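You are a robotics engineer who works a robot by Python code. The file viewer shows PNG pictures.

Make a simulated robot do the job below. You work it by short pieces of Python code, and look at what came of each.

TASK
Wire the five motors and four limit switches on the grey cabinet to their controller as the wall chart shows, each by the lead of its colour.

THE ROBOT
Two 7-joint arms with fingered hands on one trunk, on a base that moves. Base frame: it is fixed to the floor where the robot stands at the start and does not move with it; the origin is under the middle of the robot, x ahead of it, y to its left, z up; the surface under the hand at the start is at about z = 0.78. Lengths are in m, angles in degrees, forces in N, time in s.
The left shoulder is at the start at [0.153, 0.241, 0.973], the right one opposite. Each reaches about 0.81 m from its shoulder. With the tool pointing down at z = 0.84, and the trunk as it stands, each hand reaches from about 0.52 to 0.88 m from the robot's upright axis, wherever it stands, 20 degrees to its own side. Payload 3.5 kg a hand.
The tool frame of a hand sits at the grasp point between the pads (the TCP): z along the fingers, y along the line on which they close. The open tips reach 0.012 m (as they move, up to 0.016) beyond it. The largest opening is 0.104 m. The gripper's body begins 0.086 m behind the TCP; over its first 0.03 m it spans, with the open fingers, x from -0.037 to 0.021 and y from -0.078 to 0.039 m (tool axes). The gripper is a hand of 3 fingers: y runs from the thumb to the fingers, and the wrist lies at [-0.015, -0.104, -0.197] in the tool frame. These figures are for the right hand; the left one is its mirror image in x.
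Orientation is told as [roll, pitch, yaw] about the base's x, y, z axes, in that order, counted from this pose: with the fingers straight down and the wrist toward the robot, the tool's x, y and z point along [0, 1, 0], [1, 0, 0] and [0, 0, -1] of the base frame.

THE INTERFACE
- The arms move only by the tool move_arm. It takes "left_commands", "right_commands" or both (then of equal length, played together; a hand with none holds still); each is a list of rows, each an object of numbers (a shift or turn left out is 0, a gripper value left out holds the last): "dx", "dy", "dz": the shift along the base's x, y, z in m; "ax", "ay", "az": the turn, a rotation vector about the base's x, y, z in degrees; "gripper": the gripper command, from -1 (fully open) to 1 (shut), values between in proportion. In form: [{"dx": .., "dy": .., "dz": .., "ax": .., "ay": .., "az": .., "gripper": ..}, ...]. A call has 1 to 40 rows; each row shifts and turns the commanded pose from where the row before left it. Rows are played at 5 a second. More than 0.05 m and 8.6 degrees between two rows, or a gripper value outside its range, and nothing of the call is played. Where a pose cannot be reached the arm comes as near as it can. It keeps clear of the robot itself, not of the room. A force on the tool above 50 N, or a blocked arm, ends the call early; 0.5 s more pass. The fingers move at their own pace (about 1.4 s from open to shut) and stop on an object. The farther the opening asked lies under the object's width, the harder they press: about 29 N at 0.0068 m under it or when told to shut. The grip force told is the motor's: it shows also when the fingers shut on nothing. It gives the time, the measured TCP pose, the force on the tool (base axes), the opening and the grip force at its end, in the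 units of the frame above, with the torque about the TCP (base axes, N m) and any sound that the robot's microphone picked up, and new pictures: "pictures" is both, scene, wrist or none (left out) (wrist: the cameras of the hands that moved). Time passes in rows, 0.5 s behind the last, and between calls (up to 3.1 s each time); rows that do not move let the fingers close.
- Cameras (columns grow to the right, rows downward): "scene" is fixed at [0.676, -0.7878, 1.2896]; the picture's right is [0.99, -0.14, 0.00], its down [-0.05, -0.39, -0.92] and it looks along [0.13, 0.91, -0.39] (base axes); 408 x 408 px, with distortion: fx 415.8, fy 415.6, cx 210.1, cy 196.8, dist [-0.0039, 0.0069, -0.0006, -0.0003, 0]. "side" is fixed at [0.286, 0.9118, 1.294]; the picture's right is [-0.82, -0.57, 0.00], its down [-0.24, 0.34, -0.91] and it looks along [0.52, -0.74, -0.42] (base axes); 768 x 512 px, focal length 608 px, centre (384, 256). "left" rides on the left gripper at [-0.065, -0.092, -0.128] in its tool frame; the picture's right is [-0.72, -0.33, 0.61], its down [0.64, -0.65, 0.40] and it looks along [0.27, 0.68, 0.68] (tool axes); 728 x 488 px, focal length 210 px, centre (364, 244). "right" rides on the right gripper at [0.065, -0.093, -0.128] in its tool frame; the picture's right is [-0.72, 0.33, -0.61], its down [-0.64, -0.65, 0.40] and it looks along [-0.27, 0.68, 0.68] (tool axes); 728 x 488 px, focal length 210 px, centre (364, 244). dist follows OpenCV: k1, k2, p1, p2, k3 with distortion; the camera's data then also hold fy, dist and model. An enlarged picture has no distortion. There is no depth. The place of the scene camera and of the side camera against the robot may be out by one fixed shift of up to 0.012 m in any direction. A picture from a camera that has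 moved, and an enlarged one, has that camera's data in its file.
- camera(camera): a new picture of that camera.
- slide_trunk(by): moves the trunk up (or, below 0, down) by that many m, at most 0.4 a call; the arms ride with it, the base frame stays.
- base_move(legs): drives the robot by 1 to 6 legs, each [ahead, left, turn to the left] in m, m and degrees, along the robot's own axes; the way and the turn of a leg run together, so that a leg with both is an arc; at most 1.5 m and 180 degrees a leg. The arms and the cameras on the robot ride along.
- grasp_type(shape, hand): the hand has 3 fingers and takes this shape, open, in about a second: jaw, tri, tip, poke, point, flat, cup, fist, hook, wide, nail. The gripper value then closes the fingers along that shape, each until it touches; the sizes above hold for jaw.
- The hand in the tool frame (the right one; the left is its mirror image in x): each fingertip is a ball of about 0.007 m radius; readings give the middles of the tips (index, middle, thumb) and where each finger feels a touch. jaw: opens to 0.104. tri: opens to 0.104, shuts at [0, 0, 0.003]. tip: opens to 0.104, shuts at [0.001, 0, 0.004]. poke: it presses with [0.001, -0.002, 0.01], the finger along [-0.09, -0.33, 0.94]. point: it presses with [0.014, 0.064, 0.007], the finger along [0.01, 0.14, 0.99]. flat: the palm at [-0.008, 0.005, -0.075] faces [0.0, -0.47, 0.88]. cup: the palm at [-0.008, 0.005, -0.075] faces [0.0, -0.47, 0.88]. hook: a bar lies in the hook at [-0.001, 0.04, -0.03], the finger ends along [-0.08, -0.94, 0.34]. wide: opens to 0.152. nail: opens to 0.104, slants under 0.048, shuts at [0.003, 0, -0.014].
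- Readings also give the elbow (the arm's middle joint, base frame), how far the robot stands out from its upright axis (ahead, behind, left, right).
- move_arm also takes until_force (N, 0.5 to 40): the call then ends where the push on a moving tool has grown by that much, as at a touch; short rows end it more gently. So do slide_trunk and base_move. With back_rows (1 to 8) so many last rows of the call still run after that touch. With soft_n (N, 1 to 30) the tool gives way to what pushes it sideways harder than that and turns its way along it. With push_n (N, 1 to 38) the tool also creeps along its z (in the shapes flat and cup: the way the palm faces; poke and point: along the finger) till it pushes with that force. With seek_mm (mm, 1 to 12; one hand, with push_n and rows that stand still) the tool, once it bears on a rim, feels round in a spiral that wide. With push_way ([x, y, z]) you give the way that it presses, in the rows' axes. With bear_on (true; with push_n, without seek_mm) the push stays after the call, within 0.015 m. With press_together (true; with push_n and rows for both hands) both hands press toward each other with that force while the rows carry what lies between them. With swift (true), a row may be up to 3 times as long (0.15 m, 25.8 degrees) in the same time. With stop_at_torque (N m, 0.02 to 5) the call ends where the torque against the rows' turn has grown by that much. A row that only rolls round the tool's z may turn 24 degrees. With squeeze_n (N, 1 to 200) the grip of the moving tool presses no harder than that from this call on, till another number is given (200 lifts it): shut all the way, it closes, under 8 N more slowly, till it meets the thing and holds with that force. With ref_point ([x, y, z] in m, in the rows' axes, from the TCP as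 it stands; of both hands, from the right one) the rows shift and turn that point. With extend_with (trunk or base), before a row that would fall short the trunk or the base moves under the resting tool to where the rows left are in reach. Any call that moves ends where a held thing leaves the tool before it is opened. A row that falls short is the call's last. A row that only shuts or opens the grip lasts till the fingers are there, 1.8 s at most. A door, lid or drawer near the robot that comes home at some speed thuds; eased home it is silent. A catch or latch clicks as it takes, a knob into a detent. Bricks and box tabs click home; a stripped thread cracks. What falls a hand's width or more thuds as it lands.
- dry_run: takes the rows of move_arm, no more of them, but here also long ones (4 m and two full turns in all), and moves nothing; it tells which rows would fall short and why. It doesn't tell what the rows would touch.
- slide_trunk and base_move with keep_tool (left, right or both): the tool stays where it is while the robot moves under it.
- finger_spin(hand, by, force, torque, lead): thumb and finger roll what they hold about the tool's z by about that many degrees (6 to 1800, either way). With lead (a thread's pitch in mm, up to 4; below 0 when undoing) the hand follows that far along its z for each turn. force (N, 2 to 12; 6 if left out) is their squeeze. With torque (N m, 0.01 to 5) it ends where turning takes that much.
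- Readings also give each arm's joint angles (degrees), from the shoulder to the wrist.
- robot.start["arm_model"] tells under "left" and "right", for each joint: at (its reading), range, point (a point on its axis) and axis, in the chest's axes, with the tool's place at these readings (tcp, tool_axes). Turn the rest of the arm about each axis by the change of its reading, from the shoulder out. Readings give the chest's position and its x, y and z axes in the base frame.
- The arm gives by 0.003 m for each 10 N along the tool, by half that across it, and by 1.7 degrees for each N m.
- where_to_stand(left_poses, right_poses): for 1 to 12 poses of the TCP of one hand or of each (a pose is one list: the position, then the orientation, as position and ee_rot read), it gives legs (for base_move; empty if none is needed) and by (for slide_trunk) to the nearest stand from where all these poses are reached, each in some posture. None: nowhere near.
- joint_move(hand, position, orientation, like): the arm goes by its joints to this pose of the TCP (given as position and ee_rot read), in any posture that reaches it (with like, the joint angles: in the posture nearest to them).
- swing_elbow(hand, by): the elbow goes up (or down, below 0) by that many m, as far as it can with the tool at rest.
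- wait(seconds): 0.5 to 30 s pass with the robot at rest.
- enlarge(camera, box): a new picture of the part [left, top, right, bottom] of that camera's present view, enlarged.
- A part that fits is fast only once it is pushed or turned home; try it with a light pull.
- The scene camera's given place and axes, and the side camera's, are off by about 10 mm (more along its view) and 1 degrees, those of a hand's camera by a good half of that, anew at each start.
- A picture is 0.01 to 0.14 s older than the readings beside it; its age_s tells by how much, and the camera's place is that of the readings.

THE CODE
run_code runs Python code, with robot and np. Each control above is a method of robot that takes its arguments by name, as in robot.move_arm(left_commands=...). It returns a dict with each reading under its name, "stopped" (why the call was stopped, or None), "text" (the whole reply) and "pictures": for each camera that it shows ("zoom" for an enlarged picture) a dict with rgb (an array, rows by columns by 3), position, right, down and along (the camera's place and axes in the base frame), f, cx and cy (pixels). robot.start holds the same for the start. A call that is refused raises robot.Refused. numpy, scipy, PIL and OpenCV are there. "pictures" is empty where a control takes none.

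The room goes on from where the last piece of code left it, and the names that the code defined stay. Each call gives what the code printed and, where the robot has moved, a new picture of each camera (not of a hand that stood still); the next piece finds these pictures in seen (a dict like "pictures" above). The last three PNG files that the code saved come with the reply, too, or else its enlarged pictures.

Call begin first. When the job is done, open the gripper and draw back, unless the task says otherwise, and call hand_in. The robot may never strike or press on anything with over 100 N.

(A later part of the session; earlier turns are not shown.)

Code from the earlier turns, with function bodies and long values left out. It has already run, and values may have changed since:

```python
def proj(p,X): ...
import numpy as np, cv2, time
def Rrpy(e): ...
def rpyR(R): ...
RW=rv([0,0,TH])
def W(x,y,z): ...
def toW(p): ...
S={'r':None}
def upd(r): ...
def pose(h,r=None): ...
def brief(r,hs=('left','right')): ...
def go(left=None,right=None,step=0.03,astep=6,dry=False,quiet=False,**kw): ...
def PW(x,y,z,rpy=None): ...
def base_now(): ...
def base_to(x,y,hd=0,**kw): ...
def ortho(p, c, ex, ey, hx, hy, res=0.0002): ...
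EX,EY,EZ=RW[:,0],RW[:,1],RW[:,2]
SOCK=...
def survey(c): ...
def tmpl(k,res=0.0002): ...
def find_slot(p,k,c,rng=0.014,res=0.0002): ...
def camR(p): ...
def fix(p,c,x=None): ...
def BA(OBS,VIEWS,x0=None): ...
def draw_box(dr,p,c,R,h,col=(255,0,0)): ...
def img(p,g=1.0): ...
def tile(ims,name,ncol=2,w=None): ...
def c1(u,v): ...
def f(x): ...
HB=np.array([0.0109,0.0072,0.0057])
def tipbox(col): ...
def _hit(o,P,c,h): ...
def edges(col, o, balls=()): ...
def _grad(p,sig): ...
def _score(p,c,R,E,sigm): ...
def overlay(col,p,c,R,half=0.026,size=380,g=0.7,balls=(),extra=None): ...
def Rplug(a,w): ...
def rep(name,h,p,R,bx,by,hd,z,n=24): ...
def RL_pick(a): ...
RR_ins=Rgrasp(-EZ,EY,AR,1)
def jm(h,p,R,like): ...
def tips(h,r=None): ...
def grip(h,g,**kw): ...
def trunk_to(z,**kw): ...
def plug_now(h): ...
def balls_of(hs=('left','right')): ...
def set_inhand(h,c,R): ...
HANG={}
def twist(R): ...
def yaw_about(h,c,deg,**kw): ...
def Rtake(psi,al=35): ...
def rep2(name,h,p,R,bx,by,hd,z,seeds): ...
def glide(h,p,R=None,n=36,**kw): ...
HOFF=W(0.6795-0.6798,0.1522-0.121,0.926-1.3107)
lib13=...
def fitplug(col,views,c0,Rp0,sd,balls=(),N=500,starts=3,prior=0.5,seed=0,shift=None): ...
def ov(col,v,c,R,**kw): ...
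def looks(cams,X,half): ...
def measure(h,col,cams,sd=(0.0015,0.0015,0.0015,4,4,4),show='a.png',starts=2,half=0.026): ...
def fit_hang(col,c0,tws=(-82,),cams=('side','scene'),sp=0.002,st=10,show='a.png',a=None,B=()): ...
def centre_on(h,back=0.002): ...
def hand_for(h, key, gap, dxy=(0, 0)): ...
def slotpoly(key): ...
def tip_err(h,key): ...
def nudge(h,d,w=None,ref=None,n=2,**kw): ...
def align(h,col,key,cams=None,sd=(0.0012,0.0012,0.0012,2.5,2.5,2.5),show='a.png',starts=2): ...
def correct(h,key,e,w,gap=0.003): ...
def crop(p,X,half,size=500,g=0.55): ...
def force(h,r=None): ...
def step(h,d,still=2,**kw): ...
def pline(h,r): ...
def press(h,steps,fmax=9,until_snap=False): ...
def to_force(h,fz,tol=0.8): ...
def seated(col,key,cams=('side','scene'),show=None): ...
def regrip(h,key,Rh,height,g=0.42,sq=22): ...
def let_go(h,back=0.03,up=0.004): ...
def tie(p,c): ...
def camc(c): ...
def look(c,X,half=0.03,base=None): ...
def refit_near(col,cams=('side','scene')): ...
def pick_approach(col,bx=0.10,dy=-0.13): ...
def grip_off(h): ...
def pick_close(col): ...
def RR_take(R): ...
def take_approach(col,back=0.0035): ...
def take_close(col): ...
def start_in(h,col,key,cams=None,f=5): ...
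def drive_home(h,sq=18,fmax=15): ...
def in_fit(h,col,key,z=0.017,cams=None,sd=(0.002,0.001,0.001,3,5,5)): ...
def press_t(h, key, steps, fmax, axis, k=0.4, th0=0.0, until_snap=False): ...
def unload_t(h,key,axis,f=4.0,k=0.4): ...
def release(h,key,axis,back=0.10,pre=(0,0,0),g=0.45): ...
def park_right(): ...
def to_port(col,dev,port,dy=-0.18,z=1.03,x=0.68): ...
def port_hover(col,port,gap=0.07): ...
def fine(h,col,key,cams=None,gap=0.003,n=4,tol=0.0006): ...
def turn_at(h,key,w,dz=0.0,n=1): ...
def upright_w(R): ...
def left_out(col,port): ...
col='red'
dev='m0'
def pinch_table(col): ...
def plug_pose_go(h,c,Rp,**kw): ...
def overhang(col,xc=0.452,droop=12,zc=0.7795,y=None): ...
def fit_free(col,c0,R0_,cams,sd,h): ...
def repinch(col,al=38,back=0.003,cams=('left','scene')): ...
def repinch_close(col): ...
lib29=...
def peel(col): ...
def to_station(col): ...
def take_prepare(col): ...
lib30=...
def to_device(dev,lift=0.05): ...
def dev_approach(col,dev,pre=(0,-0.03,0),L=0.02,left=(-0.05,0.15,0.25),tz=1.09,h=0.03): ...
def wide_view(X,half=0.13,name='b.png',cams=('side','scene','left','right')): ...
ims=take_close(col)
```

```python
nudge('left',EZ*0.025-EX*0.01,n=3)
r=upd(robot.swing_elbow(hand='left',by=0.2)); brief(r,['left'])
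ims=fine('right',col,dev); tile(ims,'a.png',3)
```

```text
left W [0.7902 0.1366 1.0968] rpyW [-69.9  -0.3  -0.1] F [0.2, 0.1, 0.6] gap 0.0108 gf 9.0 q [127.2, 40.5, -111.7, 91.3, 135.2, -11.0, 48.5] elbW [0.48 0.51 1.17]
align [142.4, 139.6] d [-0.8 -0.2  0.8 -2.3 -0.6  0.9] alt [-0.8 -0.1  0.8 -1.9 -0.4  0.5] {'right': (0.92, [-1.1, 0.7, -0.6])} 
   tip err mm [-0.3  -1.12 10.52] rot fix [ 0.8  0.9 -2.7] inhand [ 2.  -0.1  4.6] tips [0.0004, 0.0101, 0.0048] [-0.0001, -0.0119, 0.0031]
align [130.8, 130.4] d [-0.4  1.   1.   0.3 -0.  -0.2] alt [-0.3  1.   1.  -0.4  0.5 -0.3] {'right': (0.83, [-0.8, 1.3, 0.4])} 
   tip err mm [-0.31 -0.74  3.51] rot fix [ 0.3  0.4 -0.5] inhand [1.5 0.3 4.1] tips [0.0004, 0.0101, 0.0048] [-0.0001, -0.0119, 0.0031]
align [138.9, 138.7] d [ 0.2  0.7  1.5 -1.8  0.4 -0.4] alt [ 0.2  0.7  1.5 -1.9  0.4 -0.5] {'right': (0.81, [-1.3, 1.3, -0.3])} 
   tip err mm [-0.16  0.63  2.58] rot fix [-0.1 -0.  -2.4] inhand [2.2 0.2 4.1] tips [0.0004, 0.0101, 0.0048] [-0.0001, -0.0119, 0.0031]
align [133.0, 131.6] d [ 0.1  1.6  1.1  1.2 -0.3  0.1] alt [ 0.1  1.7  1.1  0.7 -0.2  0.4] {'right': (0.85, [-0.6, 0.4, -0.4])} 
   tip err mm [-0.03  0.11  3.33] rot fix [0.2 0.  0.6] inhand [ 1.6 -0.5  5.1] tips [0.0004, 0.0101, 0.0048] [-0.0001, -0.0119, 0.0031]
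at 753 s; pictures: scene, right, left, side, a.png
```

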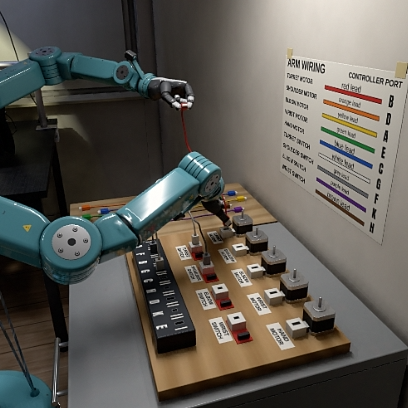

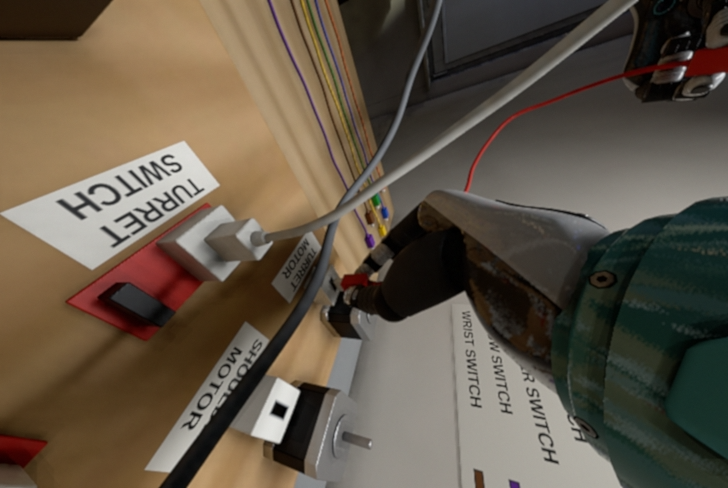

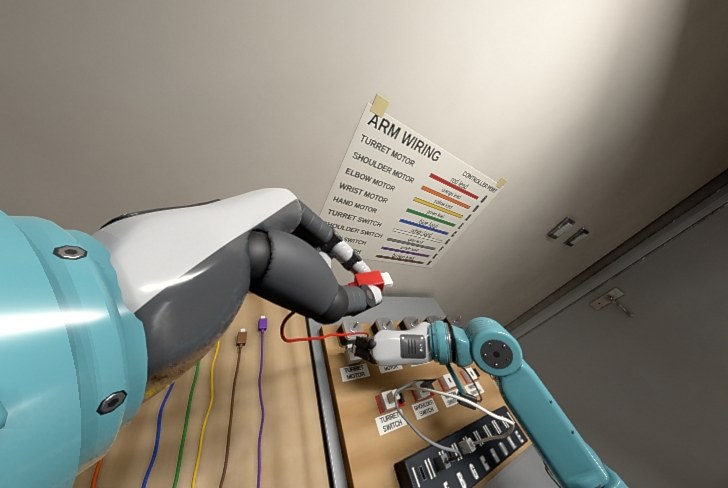

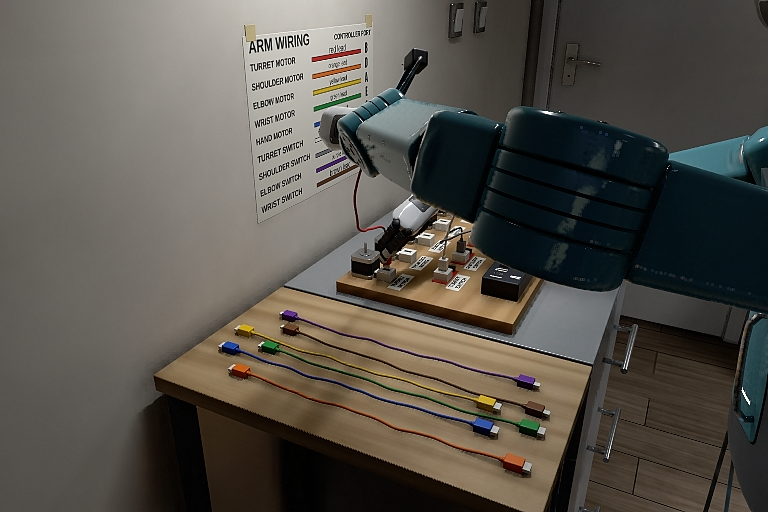

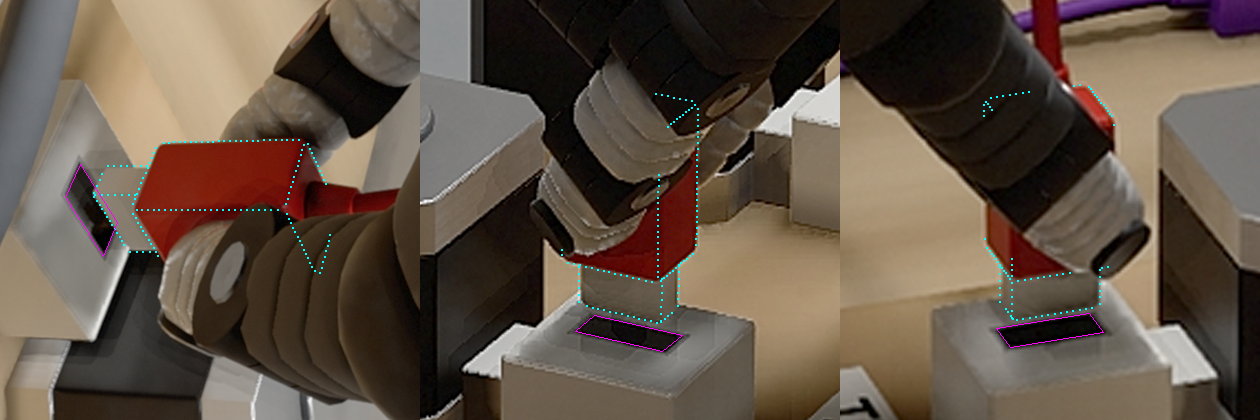

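```python
lib31=r'''
def insert1(h,col,key,cams=None,f=7.5):
    axis,k,th0=(EX,0.4,1.0) if h=='right' else (S.get('lax',-EX),S.get('lk',0.2),0.0)
    S['th']=0; S['heard']=[]; S['ins']=(axis,k,th0)
    press_t(h,key,[0.003,0.002]+[0.0015]*8,f,axis,k=k,th0=th0,until_snap=True)
    e,c,R=in_fit(h,col,key,z=0.016,cams=cams,sd=(0.002,0.001,0.001,3,4,4)); ims=list(S['ims'])
    w=upright_w(R); w=w-EZ*(w@EZ)
    if np.linalg.norm(w)>3 and not S['heard']:
        print('upright',np.round(toW(w),1)); turn_at(h,key,w*0.9,0,3)
        e,c,R=in_fit(h,col,key,z=0.0155,cams=cams,sd=(0.002,0.001,0.001,3,4,4)); ims+=S['ims']
    S['ims']=ims; return e
def insert2(h,col,key,cams=None,sq=15):
    axis,k,th0=S['ins']
    grip(h,1,squeeze_n=sq)
    if not S['heard']: press_t(h,key,[0.0015]*9,sq-0.5,axis,k=k,th0=th0,until_snap=True)
    if S['heard']: press_t(h,key,[0.0015]*5,12.5,axis,k=k,th0=th0)
    print('heard',S['heard'])
    e,c,R=in_fit(h,col,key,z=0.0115 if S['heard'] else 0.015,cams=cams,sd=(0.002,0.001,0.001,3,3,3)); return e
'''
open('lib31.py','w').write(lib31); exec(lib31)
e=insert1('right',col,dev); ims=S['ims']
if e[2]<-2.0: e=insert2('right',col,dev); ims=ims+S['ims']
tile(ims,'a.png',3)
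```

```text
z 0.8443 F [-0.1  0.1  0.3] gf 9.2 gap 0.009  
  z 0.8425 F [-0.2  0.3  2. ] gf 8.8 gap 0.009  
  z 0.842 F [0.3 0.2 3. ] gf 8.8 gap 0.0091  
  z 0.8415 F [-0.   0.6  4.4] gf 9.2 gap 0.0092  
  z 0.8412 F [-0.3  0.4  6.3] gf 8.8 gap 0.0092  
  z 0.8396 F [0.1 0.3 6.8] gf 8.9 gap 0.0093  
  z 0.8391 F [-0.1 -0.2  7.5] gf 9.2 gap 0.0093  
  z 0.839 F [0.  0.  8.5] gf 9.4 gap 0.0091  
tip now mm [ 0.5  0.5 -1. ] centre [-0.5 -2.  17.7] axis [ 0.055  0.131 -0.99 ] twist 4.6 [76, 75]
upright [-7.4  3.5  0. ]
  z 0.8389 F [0.4 0.3 8.3] gf 9.8 gap 0.0091  
  z 0.8377 F [0.5 0.1 7.7] gf 8.9 gap 0.0091  
  z 0.8386 F [0.2 0.3 7.2] gf 9.0 gap 0.0088  
tip now mm [ 0.6  0.1 -1. ] centre [-0.5 -1.1 17.8] axis [ 0.057  0.062 -0.996] twist 0.8 [98, 97]
at 763 s; pictures: scene, right, side, a.png
```

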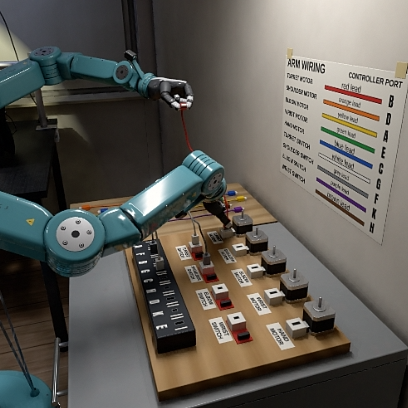

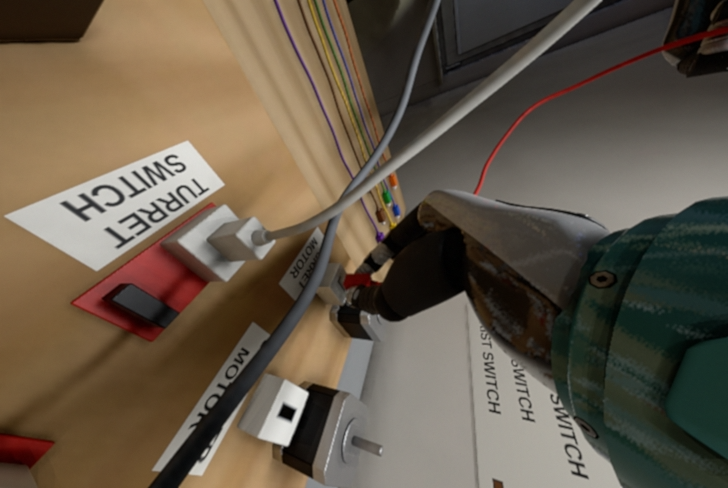

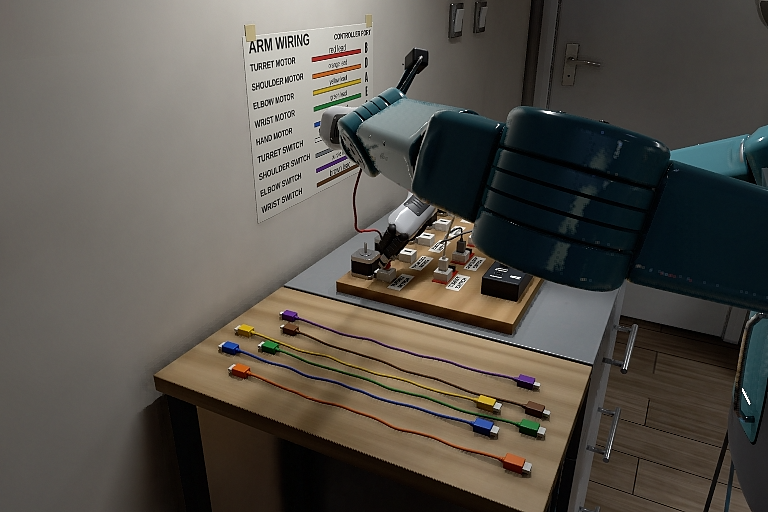

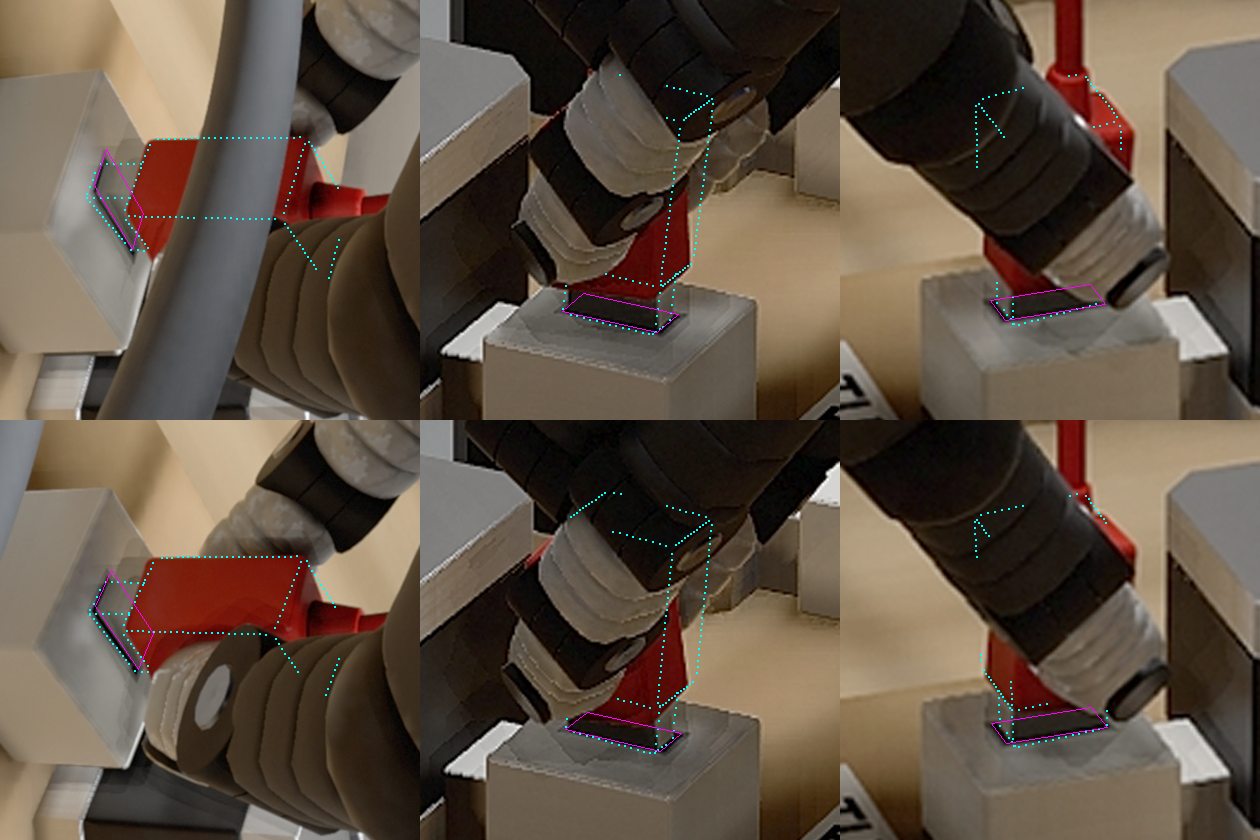

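```python
lib32=r'''
HUE={'red':(2,14,0.62),'orange':(19,9,0.72),'yellow':(47,9,0.72),'green':(135,35,0.5),'blue':(222,22,0.55),'purple':(275,28,0.42),'brown':(20,9,0.5)}
def cmask(p,col):
    a=cv2.GaussianBlur(np.asarray(p['rgb']).astype('float32'),(0,0),0.8)+1.5
    hsv=cv2.cvtColor(a/257,cv2.COLOR_RGB2HSV); h0,dh,s0=HUE[col]
    d=np.abs((hsv[...,0]-h0+180)%360-180)
    return (np.clip((dh+2-d)/4,0,1)*np.clip((hsv[...,1]-s0+0.06)/0.12,0,1)*np.clip((hsv[...,2]-0.03)/0.03,0,1)).astype('float32')
def _mask(p,col,sig):
    if ('m',0) not in p: p[('m',0)]=cmask(p,col)
    key=('m',round(sig,1))
    if key not in p: p[key]=cv2.GaussianBlur(p[('m',0)],(0,0),max(sig,0.5))
    return p[key]
def sil_edges(o):
    P=[];T=[]
    for ax in range(3):
        i,j=[k for k in range(3) if k!=ax]
        for si in(-1,1):
            for sj in(-1,1):
                if (si*o[i]>HB[i])==(sj*o[j]>HB[j]): continue
                L=HB[ax]-0.0009; s=np.linspace(-L,L,int(2*L/0.0008)); p=np.zeros((len(s),3)); p[:,ax]=s; p[:,i]=si*HB[i]; p[:,j]=sj*HB[j]
                t=np.zeros_like(p); t[:,ax]=1; P.append(p); T.append(t)
    P=np.vstack(P);T=np.vstack(T)
    # leave out where the strain relief or the cable crosses the outline
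    d=o-P; d/=np.linalg.norm(d,axis=1)[:,None]; ok=np.ones(len(P),bool)
    for x,rad in((-0.0125,0.004),(-0.0155,0.0035),(-0.019,0.0028),(-0.023,0.0028)):
        b=np.array([x,0,0])-P; ok&=np.linalg.norm(b-d*(b*d).sum(1)[:,None],axis=1)>rad
    return P[ok],T[ok]
def _cscore(p,col,c,R,o,sigm):
    P,T=sil_edges(o)
    X=c[:,None]+np.einsum('nij,mj->nmi',R,P); X2=X+np.einsum('nij,mj->nmi',R,T)*0.001
    uv=proj(p,X); t=proj(p,X2)-uv; ln=np.linalg.norm(t,axis=2); t/=ln[...,None]+1e-9; n=np.stack([-t[...,1],t[...,0]],-1)
    n*=np.sign(((uv-proj(p,c)[:,None])*n).sum(-1))[...,None]
    sc=p['f']/((c[0]-p['position'])@p['along']); M=_mask(p,col,sigm*sc*0.9); dd=sigm*1.3*sc
    def g(q): return cv2.remap(M,(q[...,0]-.5).astype('float32'),(q[...,1]-.5).astype('float32'),cv2.INTER_LINEAR)
    mi=g(uv-n*dd); mo=g(uv+n*dd); mo2=g(uv+n*(dd+0.0008*sc))
    return ((mi-mo*1.0-0.7*mo2)*np.minimum(ln/(sc*0.001),1)).sum(1)
'''
open('lib32.py','w').write(lib32); exec(lib32)
lib13=lib13.replace("            tot=tot+_score(p,c+sh(x,i),R,edges(col,(p['position']-cm[0])@Rm[0],bl),sig)",
"""            o=(p['position']-cm[0])@Rm[0]; E=edges(col,o,bl)
            if col in HUE:
                E=(E[0],E[1],E[2]*np.where(E[0][:,0]>0.0111,0.8,0.4),E[3])
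                tot=tot+_cscore(p,col,c+sh(x,i),R,o,sig)
            tot=tot+_score(p,c+sh(x,i),R,E,sig)""")
open('lib13.py','w').write(lib13); exec(lib13)
e,c,R=in_fit('right',col,dev,z=0.0155,sd=(0.002,0.0015,0.0015,3,6,6))
ms=[]
for v in S['views']:
    q=dict(v); q['rgb']=(np.dstack([cmask(v,col)]*3)*255).astype('uint8'); ms.append(ov(col,q,c,R,size=420))
tile(S['ims']+ms,'a.png',3)
```

```text
tip now mm [ 0.4 -0.2 -3.8] centre [ 1.9  1.2 15. ] axis [-0.078 -0.07  -0.995] twist 0.6 [114, 114]
at 763 s; pictures: a.png
```

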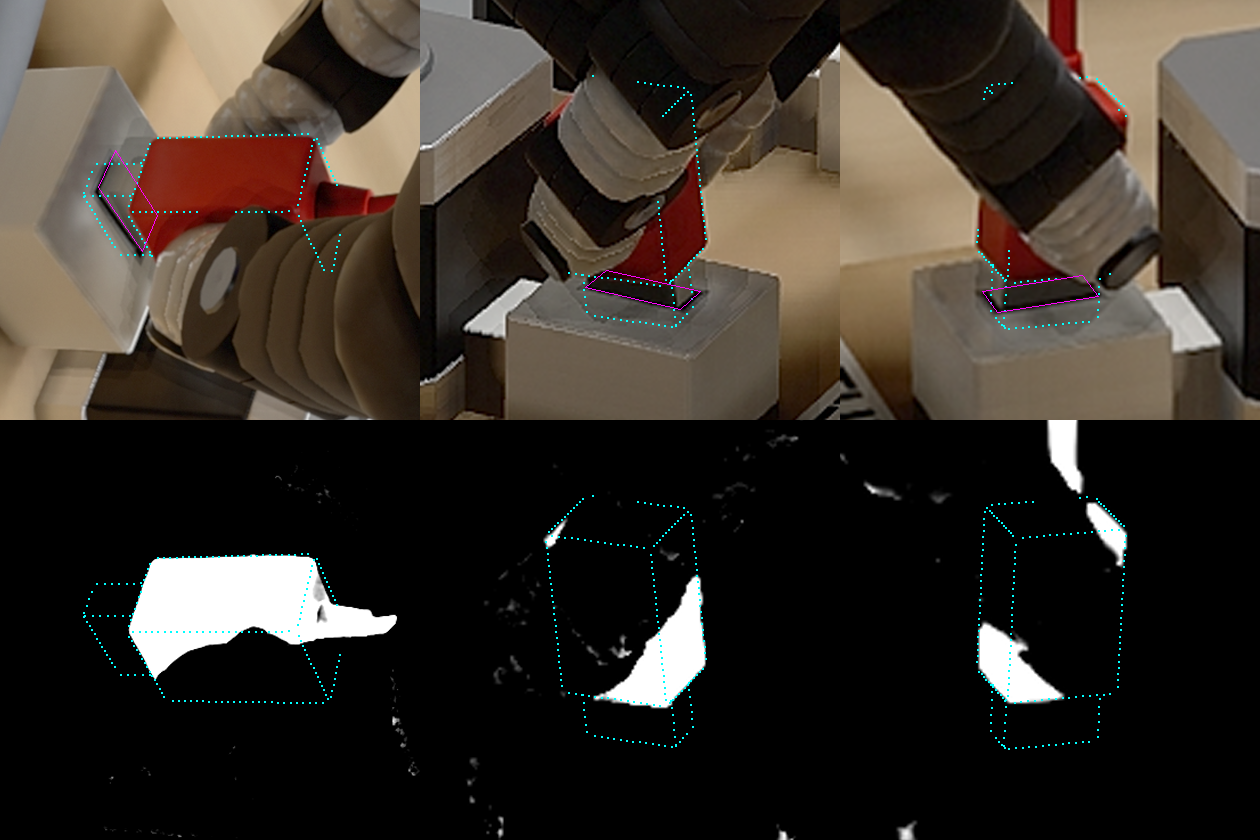

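```python
w=upright_w(R); print(toW(w)); turn_at('right',dev,w*1.05,0,3)
e=insert2('right',col,dev); tile(S['ims'],'a.png',3)
```

```text
[ 3.992  -4.4805 -0.8038]
  z 0.8398 F [ 0.4 -0.1  7.8] gf 9.1 gap 0.009  
  z 0.8396 F [ 0.2 -0.3  7.6] gf 9.3 gap 0.009  
  z 0.8381 F [ 0.  -0.7  7.6] gf 8.7 gap 0.0089  
right tips [[0.0004, 0.0101, 0.0048], [-0.0077, -0.0022, -0.059], [-0.0016, -0.0104, 0.003]] gap 0.0061 gf 14.8 F [0.2, -0.3, 7.2] {'left_touch': [[-0.0005, 0.0062, 0.0044], None, [-0.0008, -0.0088, 0.0032]], 'right_touch': [[0.0006, 0.0054, 0.004], None, [-0.0008, -0.0064, 0.0036]]}
  z 0.8379 F [0.  0.1 8.9] gf 15.3 gap 0.0066  
  z 0.8356 F [-0.3 -0.9 10. ] gf 15.2 gap 0.0066  
  z 0.8355 F [-0.5  0.4  7.6] gf 14.9 gap 0.0066 snap 
  z 0.835 F [-0.6 -0.5  9.5] gf 15.1 gap 0.0067  
  z 0.8339 F [ 0.7 -0.9 10.6] gf 15.2 gap 0.0067  
  z 0.8335 F [-0.  -1.4 13.6] gf 15.2 gap 0.0066  
heard ['snap']
tip now mm [ 0.9 -0.  -7.7] centre [ 0.1 -0.  11.2] axis [ 0.04   0.002 -0.999] twist 0.7 [96, 96]
at 771 s; pictures: scene, right, side, a.png
```

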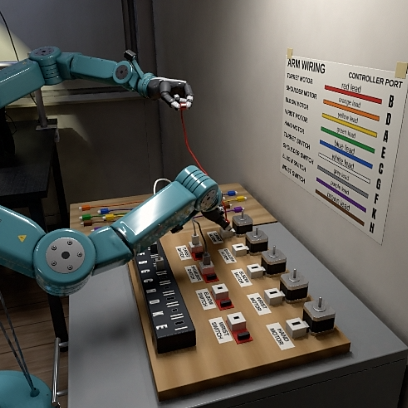

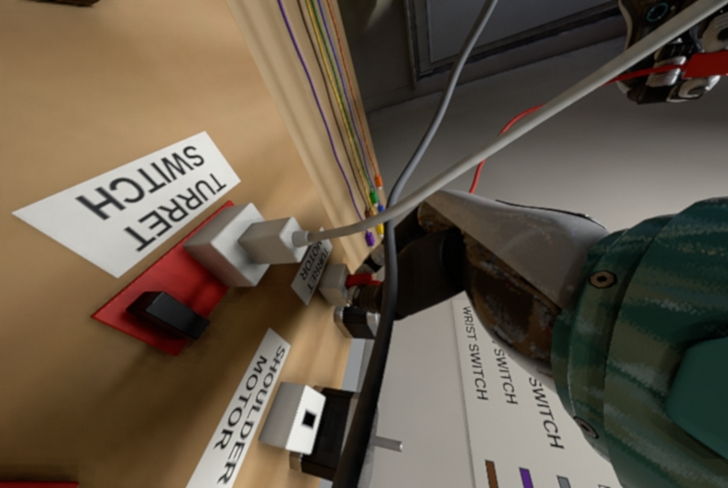

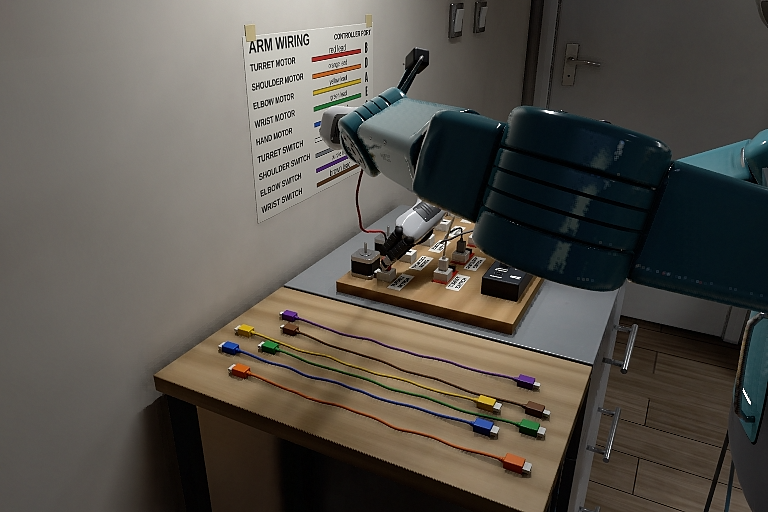

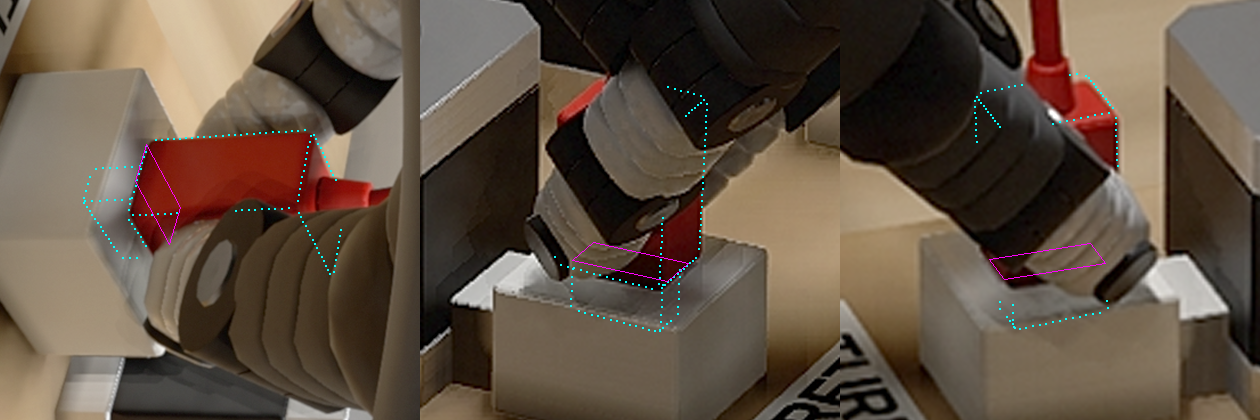

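```python
import os, glob
fs=sorted(glob.glob('lib*.py'), key=lambda s:int(s[3:-3]) if s[3:-3].isdigit() else 0)
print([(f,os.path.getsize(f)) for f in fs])
import re
def src(name):
    # last definition in lib files
    for f in fs[::-1]:
        t=open(f).read()
        m=list(re.finditer(r'^def '+name+r'\(.*?(?=^\S|\Z)',t,flags=re.S|re.M))
        if m:
            # need to capture whole body
            st=m[-1].start()
            lines=t[st:].split('\n')
            out=[lines[0]]
            for l in lines[1:]:
                if l and not l[0].isspace(): break
                out.append(l)
            return '# '+f+'\n'+'\n'.join(out)
    return '# none '+name
for n in ['release','seated','park_right','to_port','port_hover','hand_for','fine','insert1','insert2','left_out','go','nudge','step','grip']:
    print(src(n))
```

```text
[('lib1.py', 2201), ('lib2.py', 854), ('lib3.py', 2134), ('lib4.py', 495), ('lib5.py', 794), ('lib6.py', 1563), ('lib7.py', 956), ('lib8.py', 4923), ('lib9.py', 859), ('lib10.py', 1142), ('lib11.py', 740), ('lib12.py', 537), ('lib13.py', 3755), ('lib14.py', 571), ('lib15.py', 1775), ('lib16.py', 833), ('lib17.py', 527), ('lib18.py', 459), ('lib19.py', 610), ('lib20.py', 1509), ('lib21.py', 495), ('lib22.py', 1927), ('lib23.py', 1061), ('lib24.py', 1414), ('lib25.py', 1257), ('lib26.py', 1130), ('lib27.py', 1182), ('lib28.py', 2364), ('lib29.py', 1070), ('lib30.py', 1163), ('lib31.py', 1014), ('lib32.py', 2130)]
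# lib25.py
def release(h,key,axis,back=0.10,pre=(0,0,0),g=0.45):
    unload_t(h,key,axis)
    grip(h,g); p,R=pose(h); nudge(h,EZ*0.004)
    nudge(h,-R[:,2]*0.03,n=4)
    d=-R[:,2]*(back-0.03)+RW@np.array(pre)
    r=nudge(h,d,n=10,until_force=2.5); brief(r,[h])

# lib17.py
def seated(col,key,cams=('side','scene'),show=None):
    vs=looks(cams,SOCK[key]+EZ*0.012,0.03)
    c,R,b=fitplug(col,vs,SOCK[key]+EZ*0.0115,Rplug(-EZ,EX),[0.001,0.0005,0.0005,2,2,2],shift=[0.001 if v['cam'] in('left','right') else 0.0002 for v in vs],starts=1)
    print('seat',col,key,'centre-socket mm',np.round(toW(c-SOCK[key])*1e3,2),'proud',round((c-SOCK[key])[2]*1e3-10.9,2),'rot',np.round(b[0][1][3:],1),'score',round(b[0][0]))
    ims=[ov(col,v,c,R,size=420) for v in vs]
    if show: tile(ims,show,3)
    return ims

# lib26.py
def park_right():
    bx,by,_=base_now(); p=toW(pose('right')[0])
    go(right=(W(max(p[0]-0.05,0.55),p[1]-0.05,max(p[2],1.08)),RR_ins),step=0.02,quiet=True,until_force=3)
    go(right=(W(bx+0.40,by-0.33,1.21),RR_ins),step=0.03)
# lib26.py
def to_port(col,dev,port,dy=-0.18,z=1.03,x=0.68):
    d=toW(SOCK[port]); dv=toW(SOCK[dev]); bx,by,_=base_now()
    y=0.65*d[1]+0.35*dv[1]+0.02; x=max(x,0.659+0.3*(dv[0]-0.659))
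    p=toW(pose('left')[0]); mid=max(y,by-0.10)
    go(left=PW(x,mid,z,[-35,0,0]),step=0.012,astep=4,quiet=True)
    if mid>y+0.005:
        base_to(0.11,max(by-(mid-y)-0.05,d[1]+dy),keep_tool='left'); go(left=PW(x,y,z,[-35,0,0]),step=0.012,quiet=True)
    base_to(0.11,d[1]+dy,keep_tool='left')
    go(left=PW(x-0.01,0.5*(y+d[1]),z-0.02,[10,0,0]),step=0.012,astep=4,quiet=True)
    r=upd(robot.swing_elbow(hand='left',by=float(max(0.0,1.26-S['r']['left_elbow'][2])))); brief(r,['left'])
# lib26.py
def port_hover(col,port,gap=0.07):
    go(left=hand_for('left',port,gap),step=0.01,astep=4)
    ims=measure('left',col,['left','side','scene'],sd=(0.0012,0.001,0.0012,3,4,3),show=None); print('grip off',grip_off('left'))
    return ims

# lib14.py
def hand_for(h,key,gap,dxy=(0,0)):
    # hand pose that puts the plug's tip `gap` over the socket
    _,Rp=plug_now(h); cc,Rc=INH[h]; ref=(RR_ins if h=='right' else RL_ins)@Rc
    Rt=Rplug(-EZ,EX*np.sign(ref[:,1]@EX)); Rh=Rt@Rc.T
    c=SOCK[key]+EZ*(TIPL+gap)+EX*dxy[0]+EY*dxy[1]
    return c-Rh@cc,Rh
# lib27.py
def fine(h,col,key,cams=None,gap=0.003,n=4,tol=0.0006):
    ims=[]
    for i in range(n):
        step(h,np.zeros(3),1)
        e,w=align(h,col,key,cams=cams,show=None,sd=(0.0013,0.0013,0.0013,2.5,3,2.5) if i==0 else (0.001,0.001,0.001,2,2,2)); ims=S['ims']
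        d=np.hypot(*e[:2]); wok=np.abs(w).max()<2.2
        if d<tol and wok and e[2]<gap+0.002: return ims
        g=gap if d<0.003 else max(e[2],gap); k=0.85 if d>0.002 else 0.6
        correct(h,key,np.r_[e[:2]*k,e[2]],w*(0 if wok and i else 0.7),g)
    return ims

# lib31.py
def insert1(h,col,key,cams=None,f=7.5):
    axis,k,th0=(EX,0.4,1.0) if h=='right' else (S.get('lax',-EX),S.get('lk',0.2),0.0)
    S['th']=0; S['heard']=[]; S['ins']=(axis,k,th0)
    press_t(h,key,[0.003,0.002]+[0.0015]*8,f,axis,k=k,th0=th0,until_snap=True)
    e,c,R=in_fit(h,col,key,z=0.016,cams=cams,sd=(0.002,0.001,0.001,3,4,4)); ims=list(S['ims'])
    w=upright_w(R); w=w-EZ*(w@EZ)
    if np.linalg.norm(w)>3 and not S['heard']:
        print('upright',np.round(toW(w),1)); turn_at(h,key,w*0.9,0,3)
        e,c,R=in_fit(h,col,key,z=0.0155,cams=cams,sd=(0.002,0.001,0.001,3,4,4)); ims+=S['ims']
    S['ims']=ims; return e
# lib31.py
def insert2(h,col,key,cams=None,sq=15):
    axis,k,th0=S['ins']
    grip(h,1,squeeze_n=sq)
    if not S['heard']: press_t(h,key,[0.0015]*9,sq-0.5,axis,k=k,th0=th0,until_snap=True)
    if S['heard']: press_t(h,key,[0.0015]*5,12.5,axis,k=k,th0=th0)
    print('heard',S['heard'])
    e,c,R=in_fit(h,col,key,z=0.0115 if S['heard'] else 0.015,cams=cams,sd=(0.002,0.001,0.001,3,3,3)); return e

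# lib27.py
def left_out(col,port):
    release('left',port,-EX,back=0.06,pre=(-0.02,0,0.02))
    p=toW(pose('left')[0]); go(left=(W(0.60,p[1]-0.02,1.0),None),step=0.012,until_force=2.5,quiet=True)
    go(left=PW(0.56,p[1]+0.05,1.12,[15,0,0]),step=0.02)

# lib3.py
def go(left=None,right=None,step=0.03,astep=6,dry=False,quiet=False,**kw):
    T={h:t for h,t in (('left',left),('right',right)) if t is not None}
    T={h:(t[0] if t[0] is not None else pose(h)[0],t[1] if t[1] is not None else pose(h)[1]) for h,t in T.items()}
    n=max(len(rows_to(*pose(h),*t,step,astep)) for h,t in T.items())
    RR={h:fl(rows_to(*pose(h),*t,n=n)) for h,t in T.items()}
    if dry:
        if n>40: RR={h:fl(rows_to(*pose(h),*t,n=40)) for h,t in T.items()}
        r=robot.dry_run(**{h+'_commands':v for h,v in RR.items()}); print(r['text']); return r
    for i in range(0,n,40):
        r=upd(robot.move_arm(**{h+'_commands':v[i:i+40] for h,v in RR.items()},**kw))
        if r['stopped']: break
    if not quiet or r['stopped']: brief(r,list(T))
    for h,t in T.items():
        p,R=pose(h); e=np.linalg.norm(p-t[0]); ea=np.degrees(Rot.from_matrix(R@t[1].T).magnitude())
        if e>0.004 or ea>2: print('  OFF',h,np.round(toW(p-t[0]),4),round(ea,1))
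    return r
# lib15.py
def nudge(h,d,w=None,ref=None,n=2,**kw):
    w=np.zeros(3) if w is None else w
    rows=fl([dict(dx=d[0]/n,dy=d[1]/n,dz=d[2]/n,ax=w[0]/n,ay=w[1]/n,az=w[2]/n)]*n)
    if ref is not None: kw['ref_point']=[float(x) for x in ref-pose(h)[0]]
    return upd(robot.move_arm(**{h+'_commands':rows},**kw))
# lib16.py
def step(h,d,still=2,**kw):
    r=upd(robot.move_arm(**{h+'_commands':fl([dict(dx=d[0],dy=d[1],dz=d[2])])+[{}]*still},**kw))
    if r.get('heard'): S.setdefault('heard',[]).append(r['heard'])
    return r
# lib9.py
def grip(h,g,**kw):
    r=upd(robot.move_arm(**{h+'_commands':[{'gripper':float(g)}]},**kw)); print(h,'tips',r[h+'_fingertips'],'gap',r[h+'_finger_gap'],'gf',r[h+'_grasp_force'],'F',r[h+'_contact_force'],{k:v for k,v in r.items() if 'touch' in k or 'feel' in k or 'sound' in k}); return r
at 771 s; pictures: none, as the robot has not moved
```

```python
for n in ['unload_t','press_t','turn_at','in_fit','upright_w','measure','align','correct','looks','look','crop','tile','wide_view','fitplug','ov','refit_near','pick_approach','pinch_table','overhang','repinch','repinch_close','peel','to_station','take_prepare','take_approach','take_close','to_device','dev_approach','base_to','trunk_to','regrip','press','brief','plug_now','grip_off','PW','base_now']:
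    print(src(n))
```

```text
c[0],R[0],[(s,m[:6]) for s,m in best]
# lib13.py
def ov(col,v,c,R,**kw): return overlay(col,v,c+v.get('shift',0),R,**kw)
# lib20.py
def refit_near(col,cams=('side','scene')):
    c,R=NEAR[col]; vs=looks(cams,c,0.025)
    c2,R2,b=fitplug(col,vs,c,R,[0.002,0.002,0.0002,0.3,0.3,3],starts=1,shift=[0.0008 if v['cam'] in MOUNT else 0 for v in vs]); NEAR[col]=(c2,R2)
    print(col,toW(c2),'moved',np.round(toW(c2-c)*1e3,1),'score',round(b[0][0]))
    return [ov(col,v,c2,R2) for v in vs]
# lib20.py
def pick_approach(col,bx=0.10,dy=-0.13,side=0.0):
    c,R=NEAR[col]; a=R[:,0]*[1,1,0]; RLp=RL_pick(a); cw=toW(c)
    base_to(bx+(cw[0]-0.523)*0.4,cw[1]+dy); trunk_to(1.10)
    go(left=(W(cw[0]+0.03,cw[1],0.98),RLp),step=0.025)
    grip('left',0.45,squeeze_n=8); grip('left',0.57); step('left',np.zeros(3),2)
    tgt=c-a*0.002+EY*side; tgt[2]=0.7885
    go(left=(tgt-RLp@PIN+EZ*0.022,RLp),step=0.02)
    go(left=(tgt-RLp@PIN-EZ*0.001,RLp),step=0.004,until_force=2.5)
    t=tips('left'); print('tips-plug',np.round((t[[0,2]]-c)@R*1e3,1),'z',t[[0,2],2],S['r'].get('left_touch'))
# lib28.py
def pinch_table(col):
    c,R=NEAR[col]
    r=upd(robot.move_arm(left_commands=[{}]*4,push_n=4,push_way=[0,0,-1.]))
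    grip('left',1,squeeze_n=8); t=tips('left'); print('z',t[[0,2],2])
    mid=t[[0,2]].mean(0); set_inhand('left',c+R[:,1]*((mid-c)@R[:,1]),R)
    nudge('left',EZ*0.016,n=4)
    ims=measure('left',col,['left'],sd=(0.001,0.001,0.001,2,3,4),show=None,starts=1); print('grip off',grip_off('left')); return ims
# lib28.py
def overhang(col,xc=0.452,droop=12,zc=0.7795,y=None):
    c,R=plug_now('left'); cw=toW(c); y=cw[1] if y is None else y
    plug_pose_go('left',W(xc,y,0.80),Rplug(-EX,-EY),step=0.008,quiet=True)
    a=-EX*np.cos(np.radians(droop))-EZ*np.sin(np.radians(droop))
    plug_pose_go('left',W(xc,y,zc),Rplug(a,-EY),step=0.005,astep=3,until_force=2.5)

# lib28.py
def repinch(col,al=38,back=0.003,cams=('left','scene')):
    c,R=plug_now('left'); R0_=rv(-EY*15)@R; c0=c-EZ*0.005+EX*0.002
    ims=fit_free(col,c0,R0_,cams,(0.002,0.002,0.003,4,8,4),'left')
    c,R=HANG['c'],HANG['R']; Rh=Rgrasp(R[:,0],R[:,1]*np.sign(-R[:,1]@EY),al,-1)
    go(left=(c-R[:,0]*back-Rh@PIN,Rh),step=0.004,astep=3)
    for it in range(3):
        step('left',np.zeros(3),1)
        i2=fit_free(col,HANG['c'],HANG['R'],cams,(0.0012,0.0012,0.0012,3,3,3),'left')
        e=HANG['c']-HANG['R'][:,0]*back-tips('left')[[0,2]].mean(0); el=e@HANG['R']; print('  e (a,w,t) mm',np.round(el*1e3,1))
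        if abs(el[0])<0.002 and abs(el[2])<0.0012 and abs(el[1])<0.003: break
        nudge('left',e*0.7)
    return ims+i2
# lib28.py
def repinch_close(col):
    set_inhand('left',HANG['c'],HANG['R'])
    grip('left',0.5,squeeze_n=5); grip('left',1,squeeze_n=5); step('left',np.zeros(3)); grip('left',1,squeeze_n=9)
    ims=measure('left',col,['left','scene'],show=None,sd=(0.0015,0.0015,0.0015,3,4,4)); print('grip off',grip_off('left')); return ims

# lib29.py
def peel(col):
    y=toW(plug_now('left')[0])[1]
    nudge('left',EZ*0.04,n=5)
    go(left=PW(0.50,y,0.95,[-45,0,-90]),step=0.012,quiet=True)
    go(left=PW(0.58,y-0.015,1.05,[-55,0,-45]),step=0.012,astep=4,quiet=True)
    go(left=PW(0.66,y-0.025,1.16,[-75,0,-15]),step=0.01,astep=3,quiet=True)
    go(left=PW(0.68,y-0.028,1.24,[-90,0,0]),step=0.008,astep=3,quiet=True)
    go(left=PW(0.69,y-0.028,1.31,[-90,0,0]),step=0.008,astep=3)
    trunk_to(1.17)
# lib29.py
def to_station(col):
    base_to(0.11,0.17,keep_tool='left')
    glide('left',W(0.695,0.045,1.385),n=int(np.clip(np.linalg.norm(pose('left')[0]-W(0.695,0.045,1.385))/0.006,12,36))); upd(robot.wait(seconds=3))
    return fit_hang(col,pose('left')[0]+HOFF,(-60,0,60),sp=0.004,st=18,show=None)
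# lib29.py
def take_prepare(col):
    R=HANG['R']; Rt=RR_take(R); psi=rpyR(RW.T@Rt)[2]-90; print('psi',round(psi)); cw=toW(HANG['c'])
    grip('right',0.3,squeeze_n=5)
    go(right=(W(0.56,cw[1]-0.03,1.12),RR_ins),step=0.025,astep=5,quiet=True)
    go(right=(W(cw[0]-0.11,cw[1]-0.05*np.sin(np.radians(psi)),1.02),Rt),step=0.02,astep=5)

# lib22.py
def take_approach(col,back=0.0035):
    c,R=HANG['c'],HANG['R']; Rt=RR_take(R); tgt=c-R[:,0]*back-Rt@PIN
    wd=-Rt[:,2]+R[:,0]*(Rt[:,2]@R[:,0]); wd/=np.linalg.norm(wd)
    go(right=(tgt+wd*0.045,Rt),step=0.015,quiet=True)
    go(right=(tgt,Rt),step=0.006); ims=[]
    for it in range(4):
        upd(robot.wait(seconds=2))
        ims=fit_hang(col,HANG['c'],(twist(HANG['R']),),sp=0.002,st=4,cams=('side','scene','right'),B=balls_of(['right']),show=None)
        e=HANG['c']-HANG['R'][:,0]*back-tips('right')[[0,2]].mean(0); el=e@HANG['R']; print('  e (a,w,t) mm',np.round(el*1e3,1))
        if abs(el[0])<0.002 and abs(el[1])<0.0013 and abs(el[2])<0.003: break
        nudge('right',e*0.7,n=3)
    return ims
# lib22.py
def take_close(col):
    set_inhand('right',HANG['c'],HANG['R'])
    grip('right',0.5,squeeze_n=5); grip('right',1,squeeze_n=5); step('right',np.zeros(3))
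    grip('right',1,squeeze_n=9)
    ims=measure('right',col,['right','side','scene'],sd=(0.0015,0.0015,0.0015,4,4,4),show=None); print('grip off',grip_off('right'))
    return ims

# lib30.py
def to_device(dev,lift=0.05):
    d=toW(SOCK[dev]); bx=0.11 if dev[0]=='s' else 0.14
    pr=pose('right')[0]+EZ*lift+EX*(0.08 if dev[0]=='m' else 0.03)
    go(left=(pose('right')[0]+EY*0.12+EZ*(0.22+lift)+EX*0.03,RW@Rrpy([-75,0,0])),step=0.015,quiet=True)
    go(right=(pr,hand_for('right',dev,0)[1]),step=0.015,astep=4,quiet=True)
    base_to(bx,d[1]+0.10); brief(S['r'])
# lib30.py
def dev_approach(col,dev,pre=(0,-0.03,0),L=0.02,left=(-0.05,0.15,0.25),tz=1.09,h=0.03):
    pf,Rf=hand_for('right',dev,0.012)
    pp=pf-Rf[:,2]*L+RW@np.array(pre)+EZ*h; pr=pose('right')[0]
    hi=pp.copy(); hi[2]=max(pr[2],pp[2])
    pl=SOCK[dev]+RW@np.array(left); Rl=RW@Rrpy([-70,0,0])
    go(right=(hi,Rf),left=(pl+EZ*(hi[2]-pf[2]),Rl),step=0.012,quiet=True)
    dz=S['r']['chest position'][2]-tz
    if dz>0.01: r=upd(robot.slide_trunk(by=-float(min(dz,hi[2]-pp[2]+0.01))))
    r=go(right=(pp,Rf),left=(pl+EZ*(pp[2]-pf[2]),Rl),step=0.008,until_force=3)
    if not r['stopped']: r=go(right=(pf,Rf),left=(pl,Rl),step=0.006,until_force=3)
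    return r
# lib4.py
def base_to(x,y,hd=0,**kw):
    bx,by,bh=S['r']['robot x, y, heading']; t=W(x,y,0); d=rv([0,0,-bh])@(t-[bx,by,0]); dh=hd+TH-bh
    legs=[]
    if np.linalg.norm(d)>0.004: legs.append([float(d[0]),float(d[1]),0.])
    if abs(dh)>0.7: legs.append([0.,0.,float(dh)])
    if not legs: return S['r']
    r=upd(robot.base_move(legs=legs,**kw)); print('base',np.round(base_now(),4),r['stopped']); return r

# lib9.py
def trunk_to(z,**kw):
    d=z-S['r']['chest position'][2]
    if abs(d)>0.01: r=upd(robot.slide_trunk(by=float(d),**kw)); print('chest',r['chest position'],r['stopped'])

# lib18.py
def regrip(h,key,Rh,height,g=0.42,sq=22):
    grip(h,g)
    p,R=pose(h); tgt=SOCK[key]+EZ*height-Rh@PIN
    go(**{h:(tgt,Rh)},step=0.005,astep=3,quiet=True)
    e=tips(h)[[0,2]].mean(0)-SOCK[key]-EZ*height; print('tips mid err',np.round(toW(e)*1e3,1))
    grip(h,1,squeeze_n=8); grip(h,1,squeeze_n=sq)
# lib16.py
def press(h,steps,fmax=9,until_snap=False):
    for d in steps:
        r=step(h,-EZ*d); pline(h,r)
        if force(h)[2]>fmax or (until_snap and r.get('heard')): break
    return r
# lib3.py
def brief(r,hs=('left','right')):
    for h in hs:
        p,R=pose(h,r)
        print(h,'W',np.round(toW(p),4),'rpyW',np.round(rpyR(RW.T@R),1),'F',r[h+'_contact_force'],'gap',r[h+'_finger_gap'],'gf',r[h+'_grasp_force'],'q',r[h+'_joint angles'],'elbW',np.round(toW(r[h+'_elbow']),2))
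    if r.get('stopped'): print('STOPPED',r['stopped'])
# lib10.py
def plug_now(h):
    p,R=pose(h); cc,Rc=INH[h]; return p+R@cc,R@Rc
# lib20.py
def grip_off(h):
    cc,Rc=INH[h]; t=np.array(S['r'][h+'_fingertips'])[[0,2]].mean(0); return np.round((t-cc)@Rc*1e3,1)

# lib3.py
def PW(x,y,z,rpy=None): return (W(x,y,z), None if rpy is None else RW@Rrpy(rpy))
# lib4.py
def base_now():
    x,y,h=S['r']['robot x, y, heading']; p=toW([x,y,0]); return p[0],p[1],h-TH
at 771 s; pictures: none, as the robot has not moved
```

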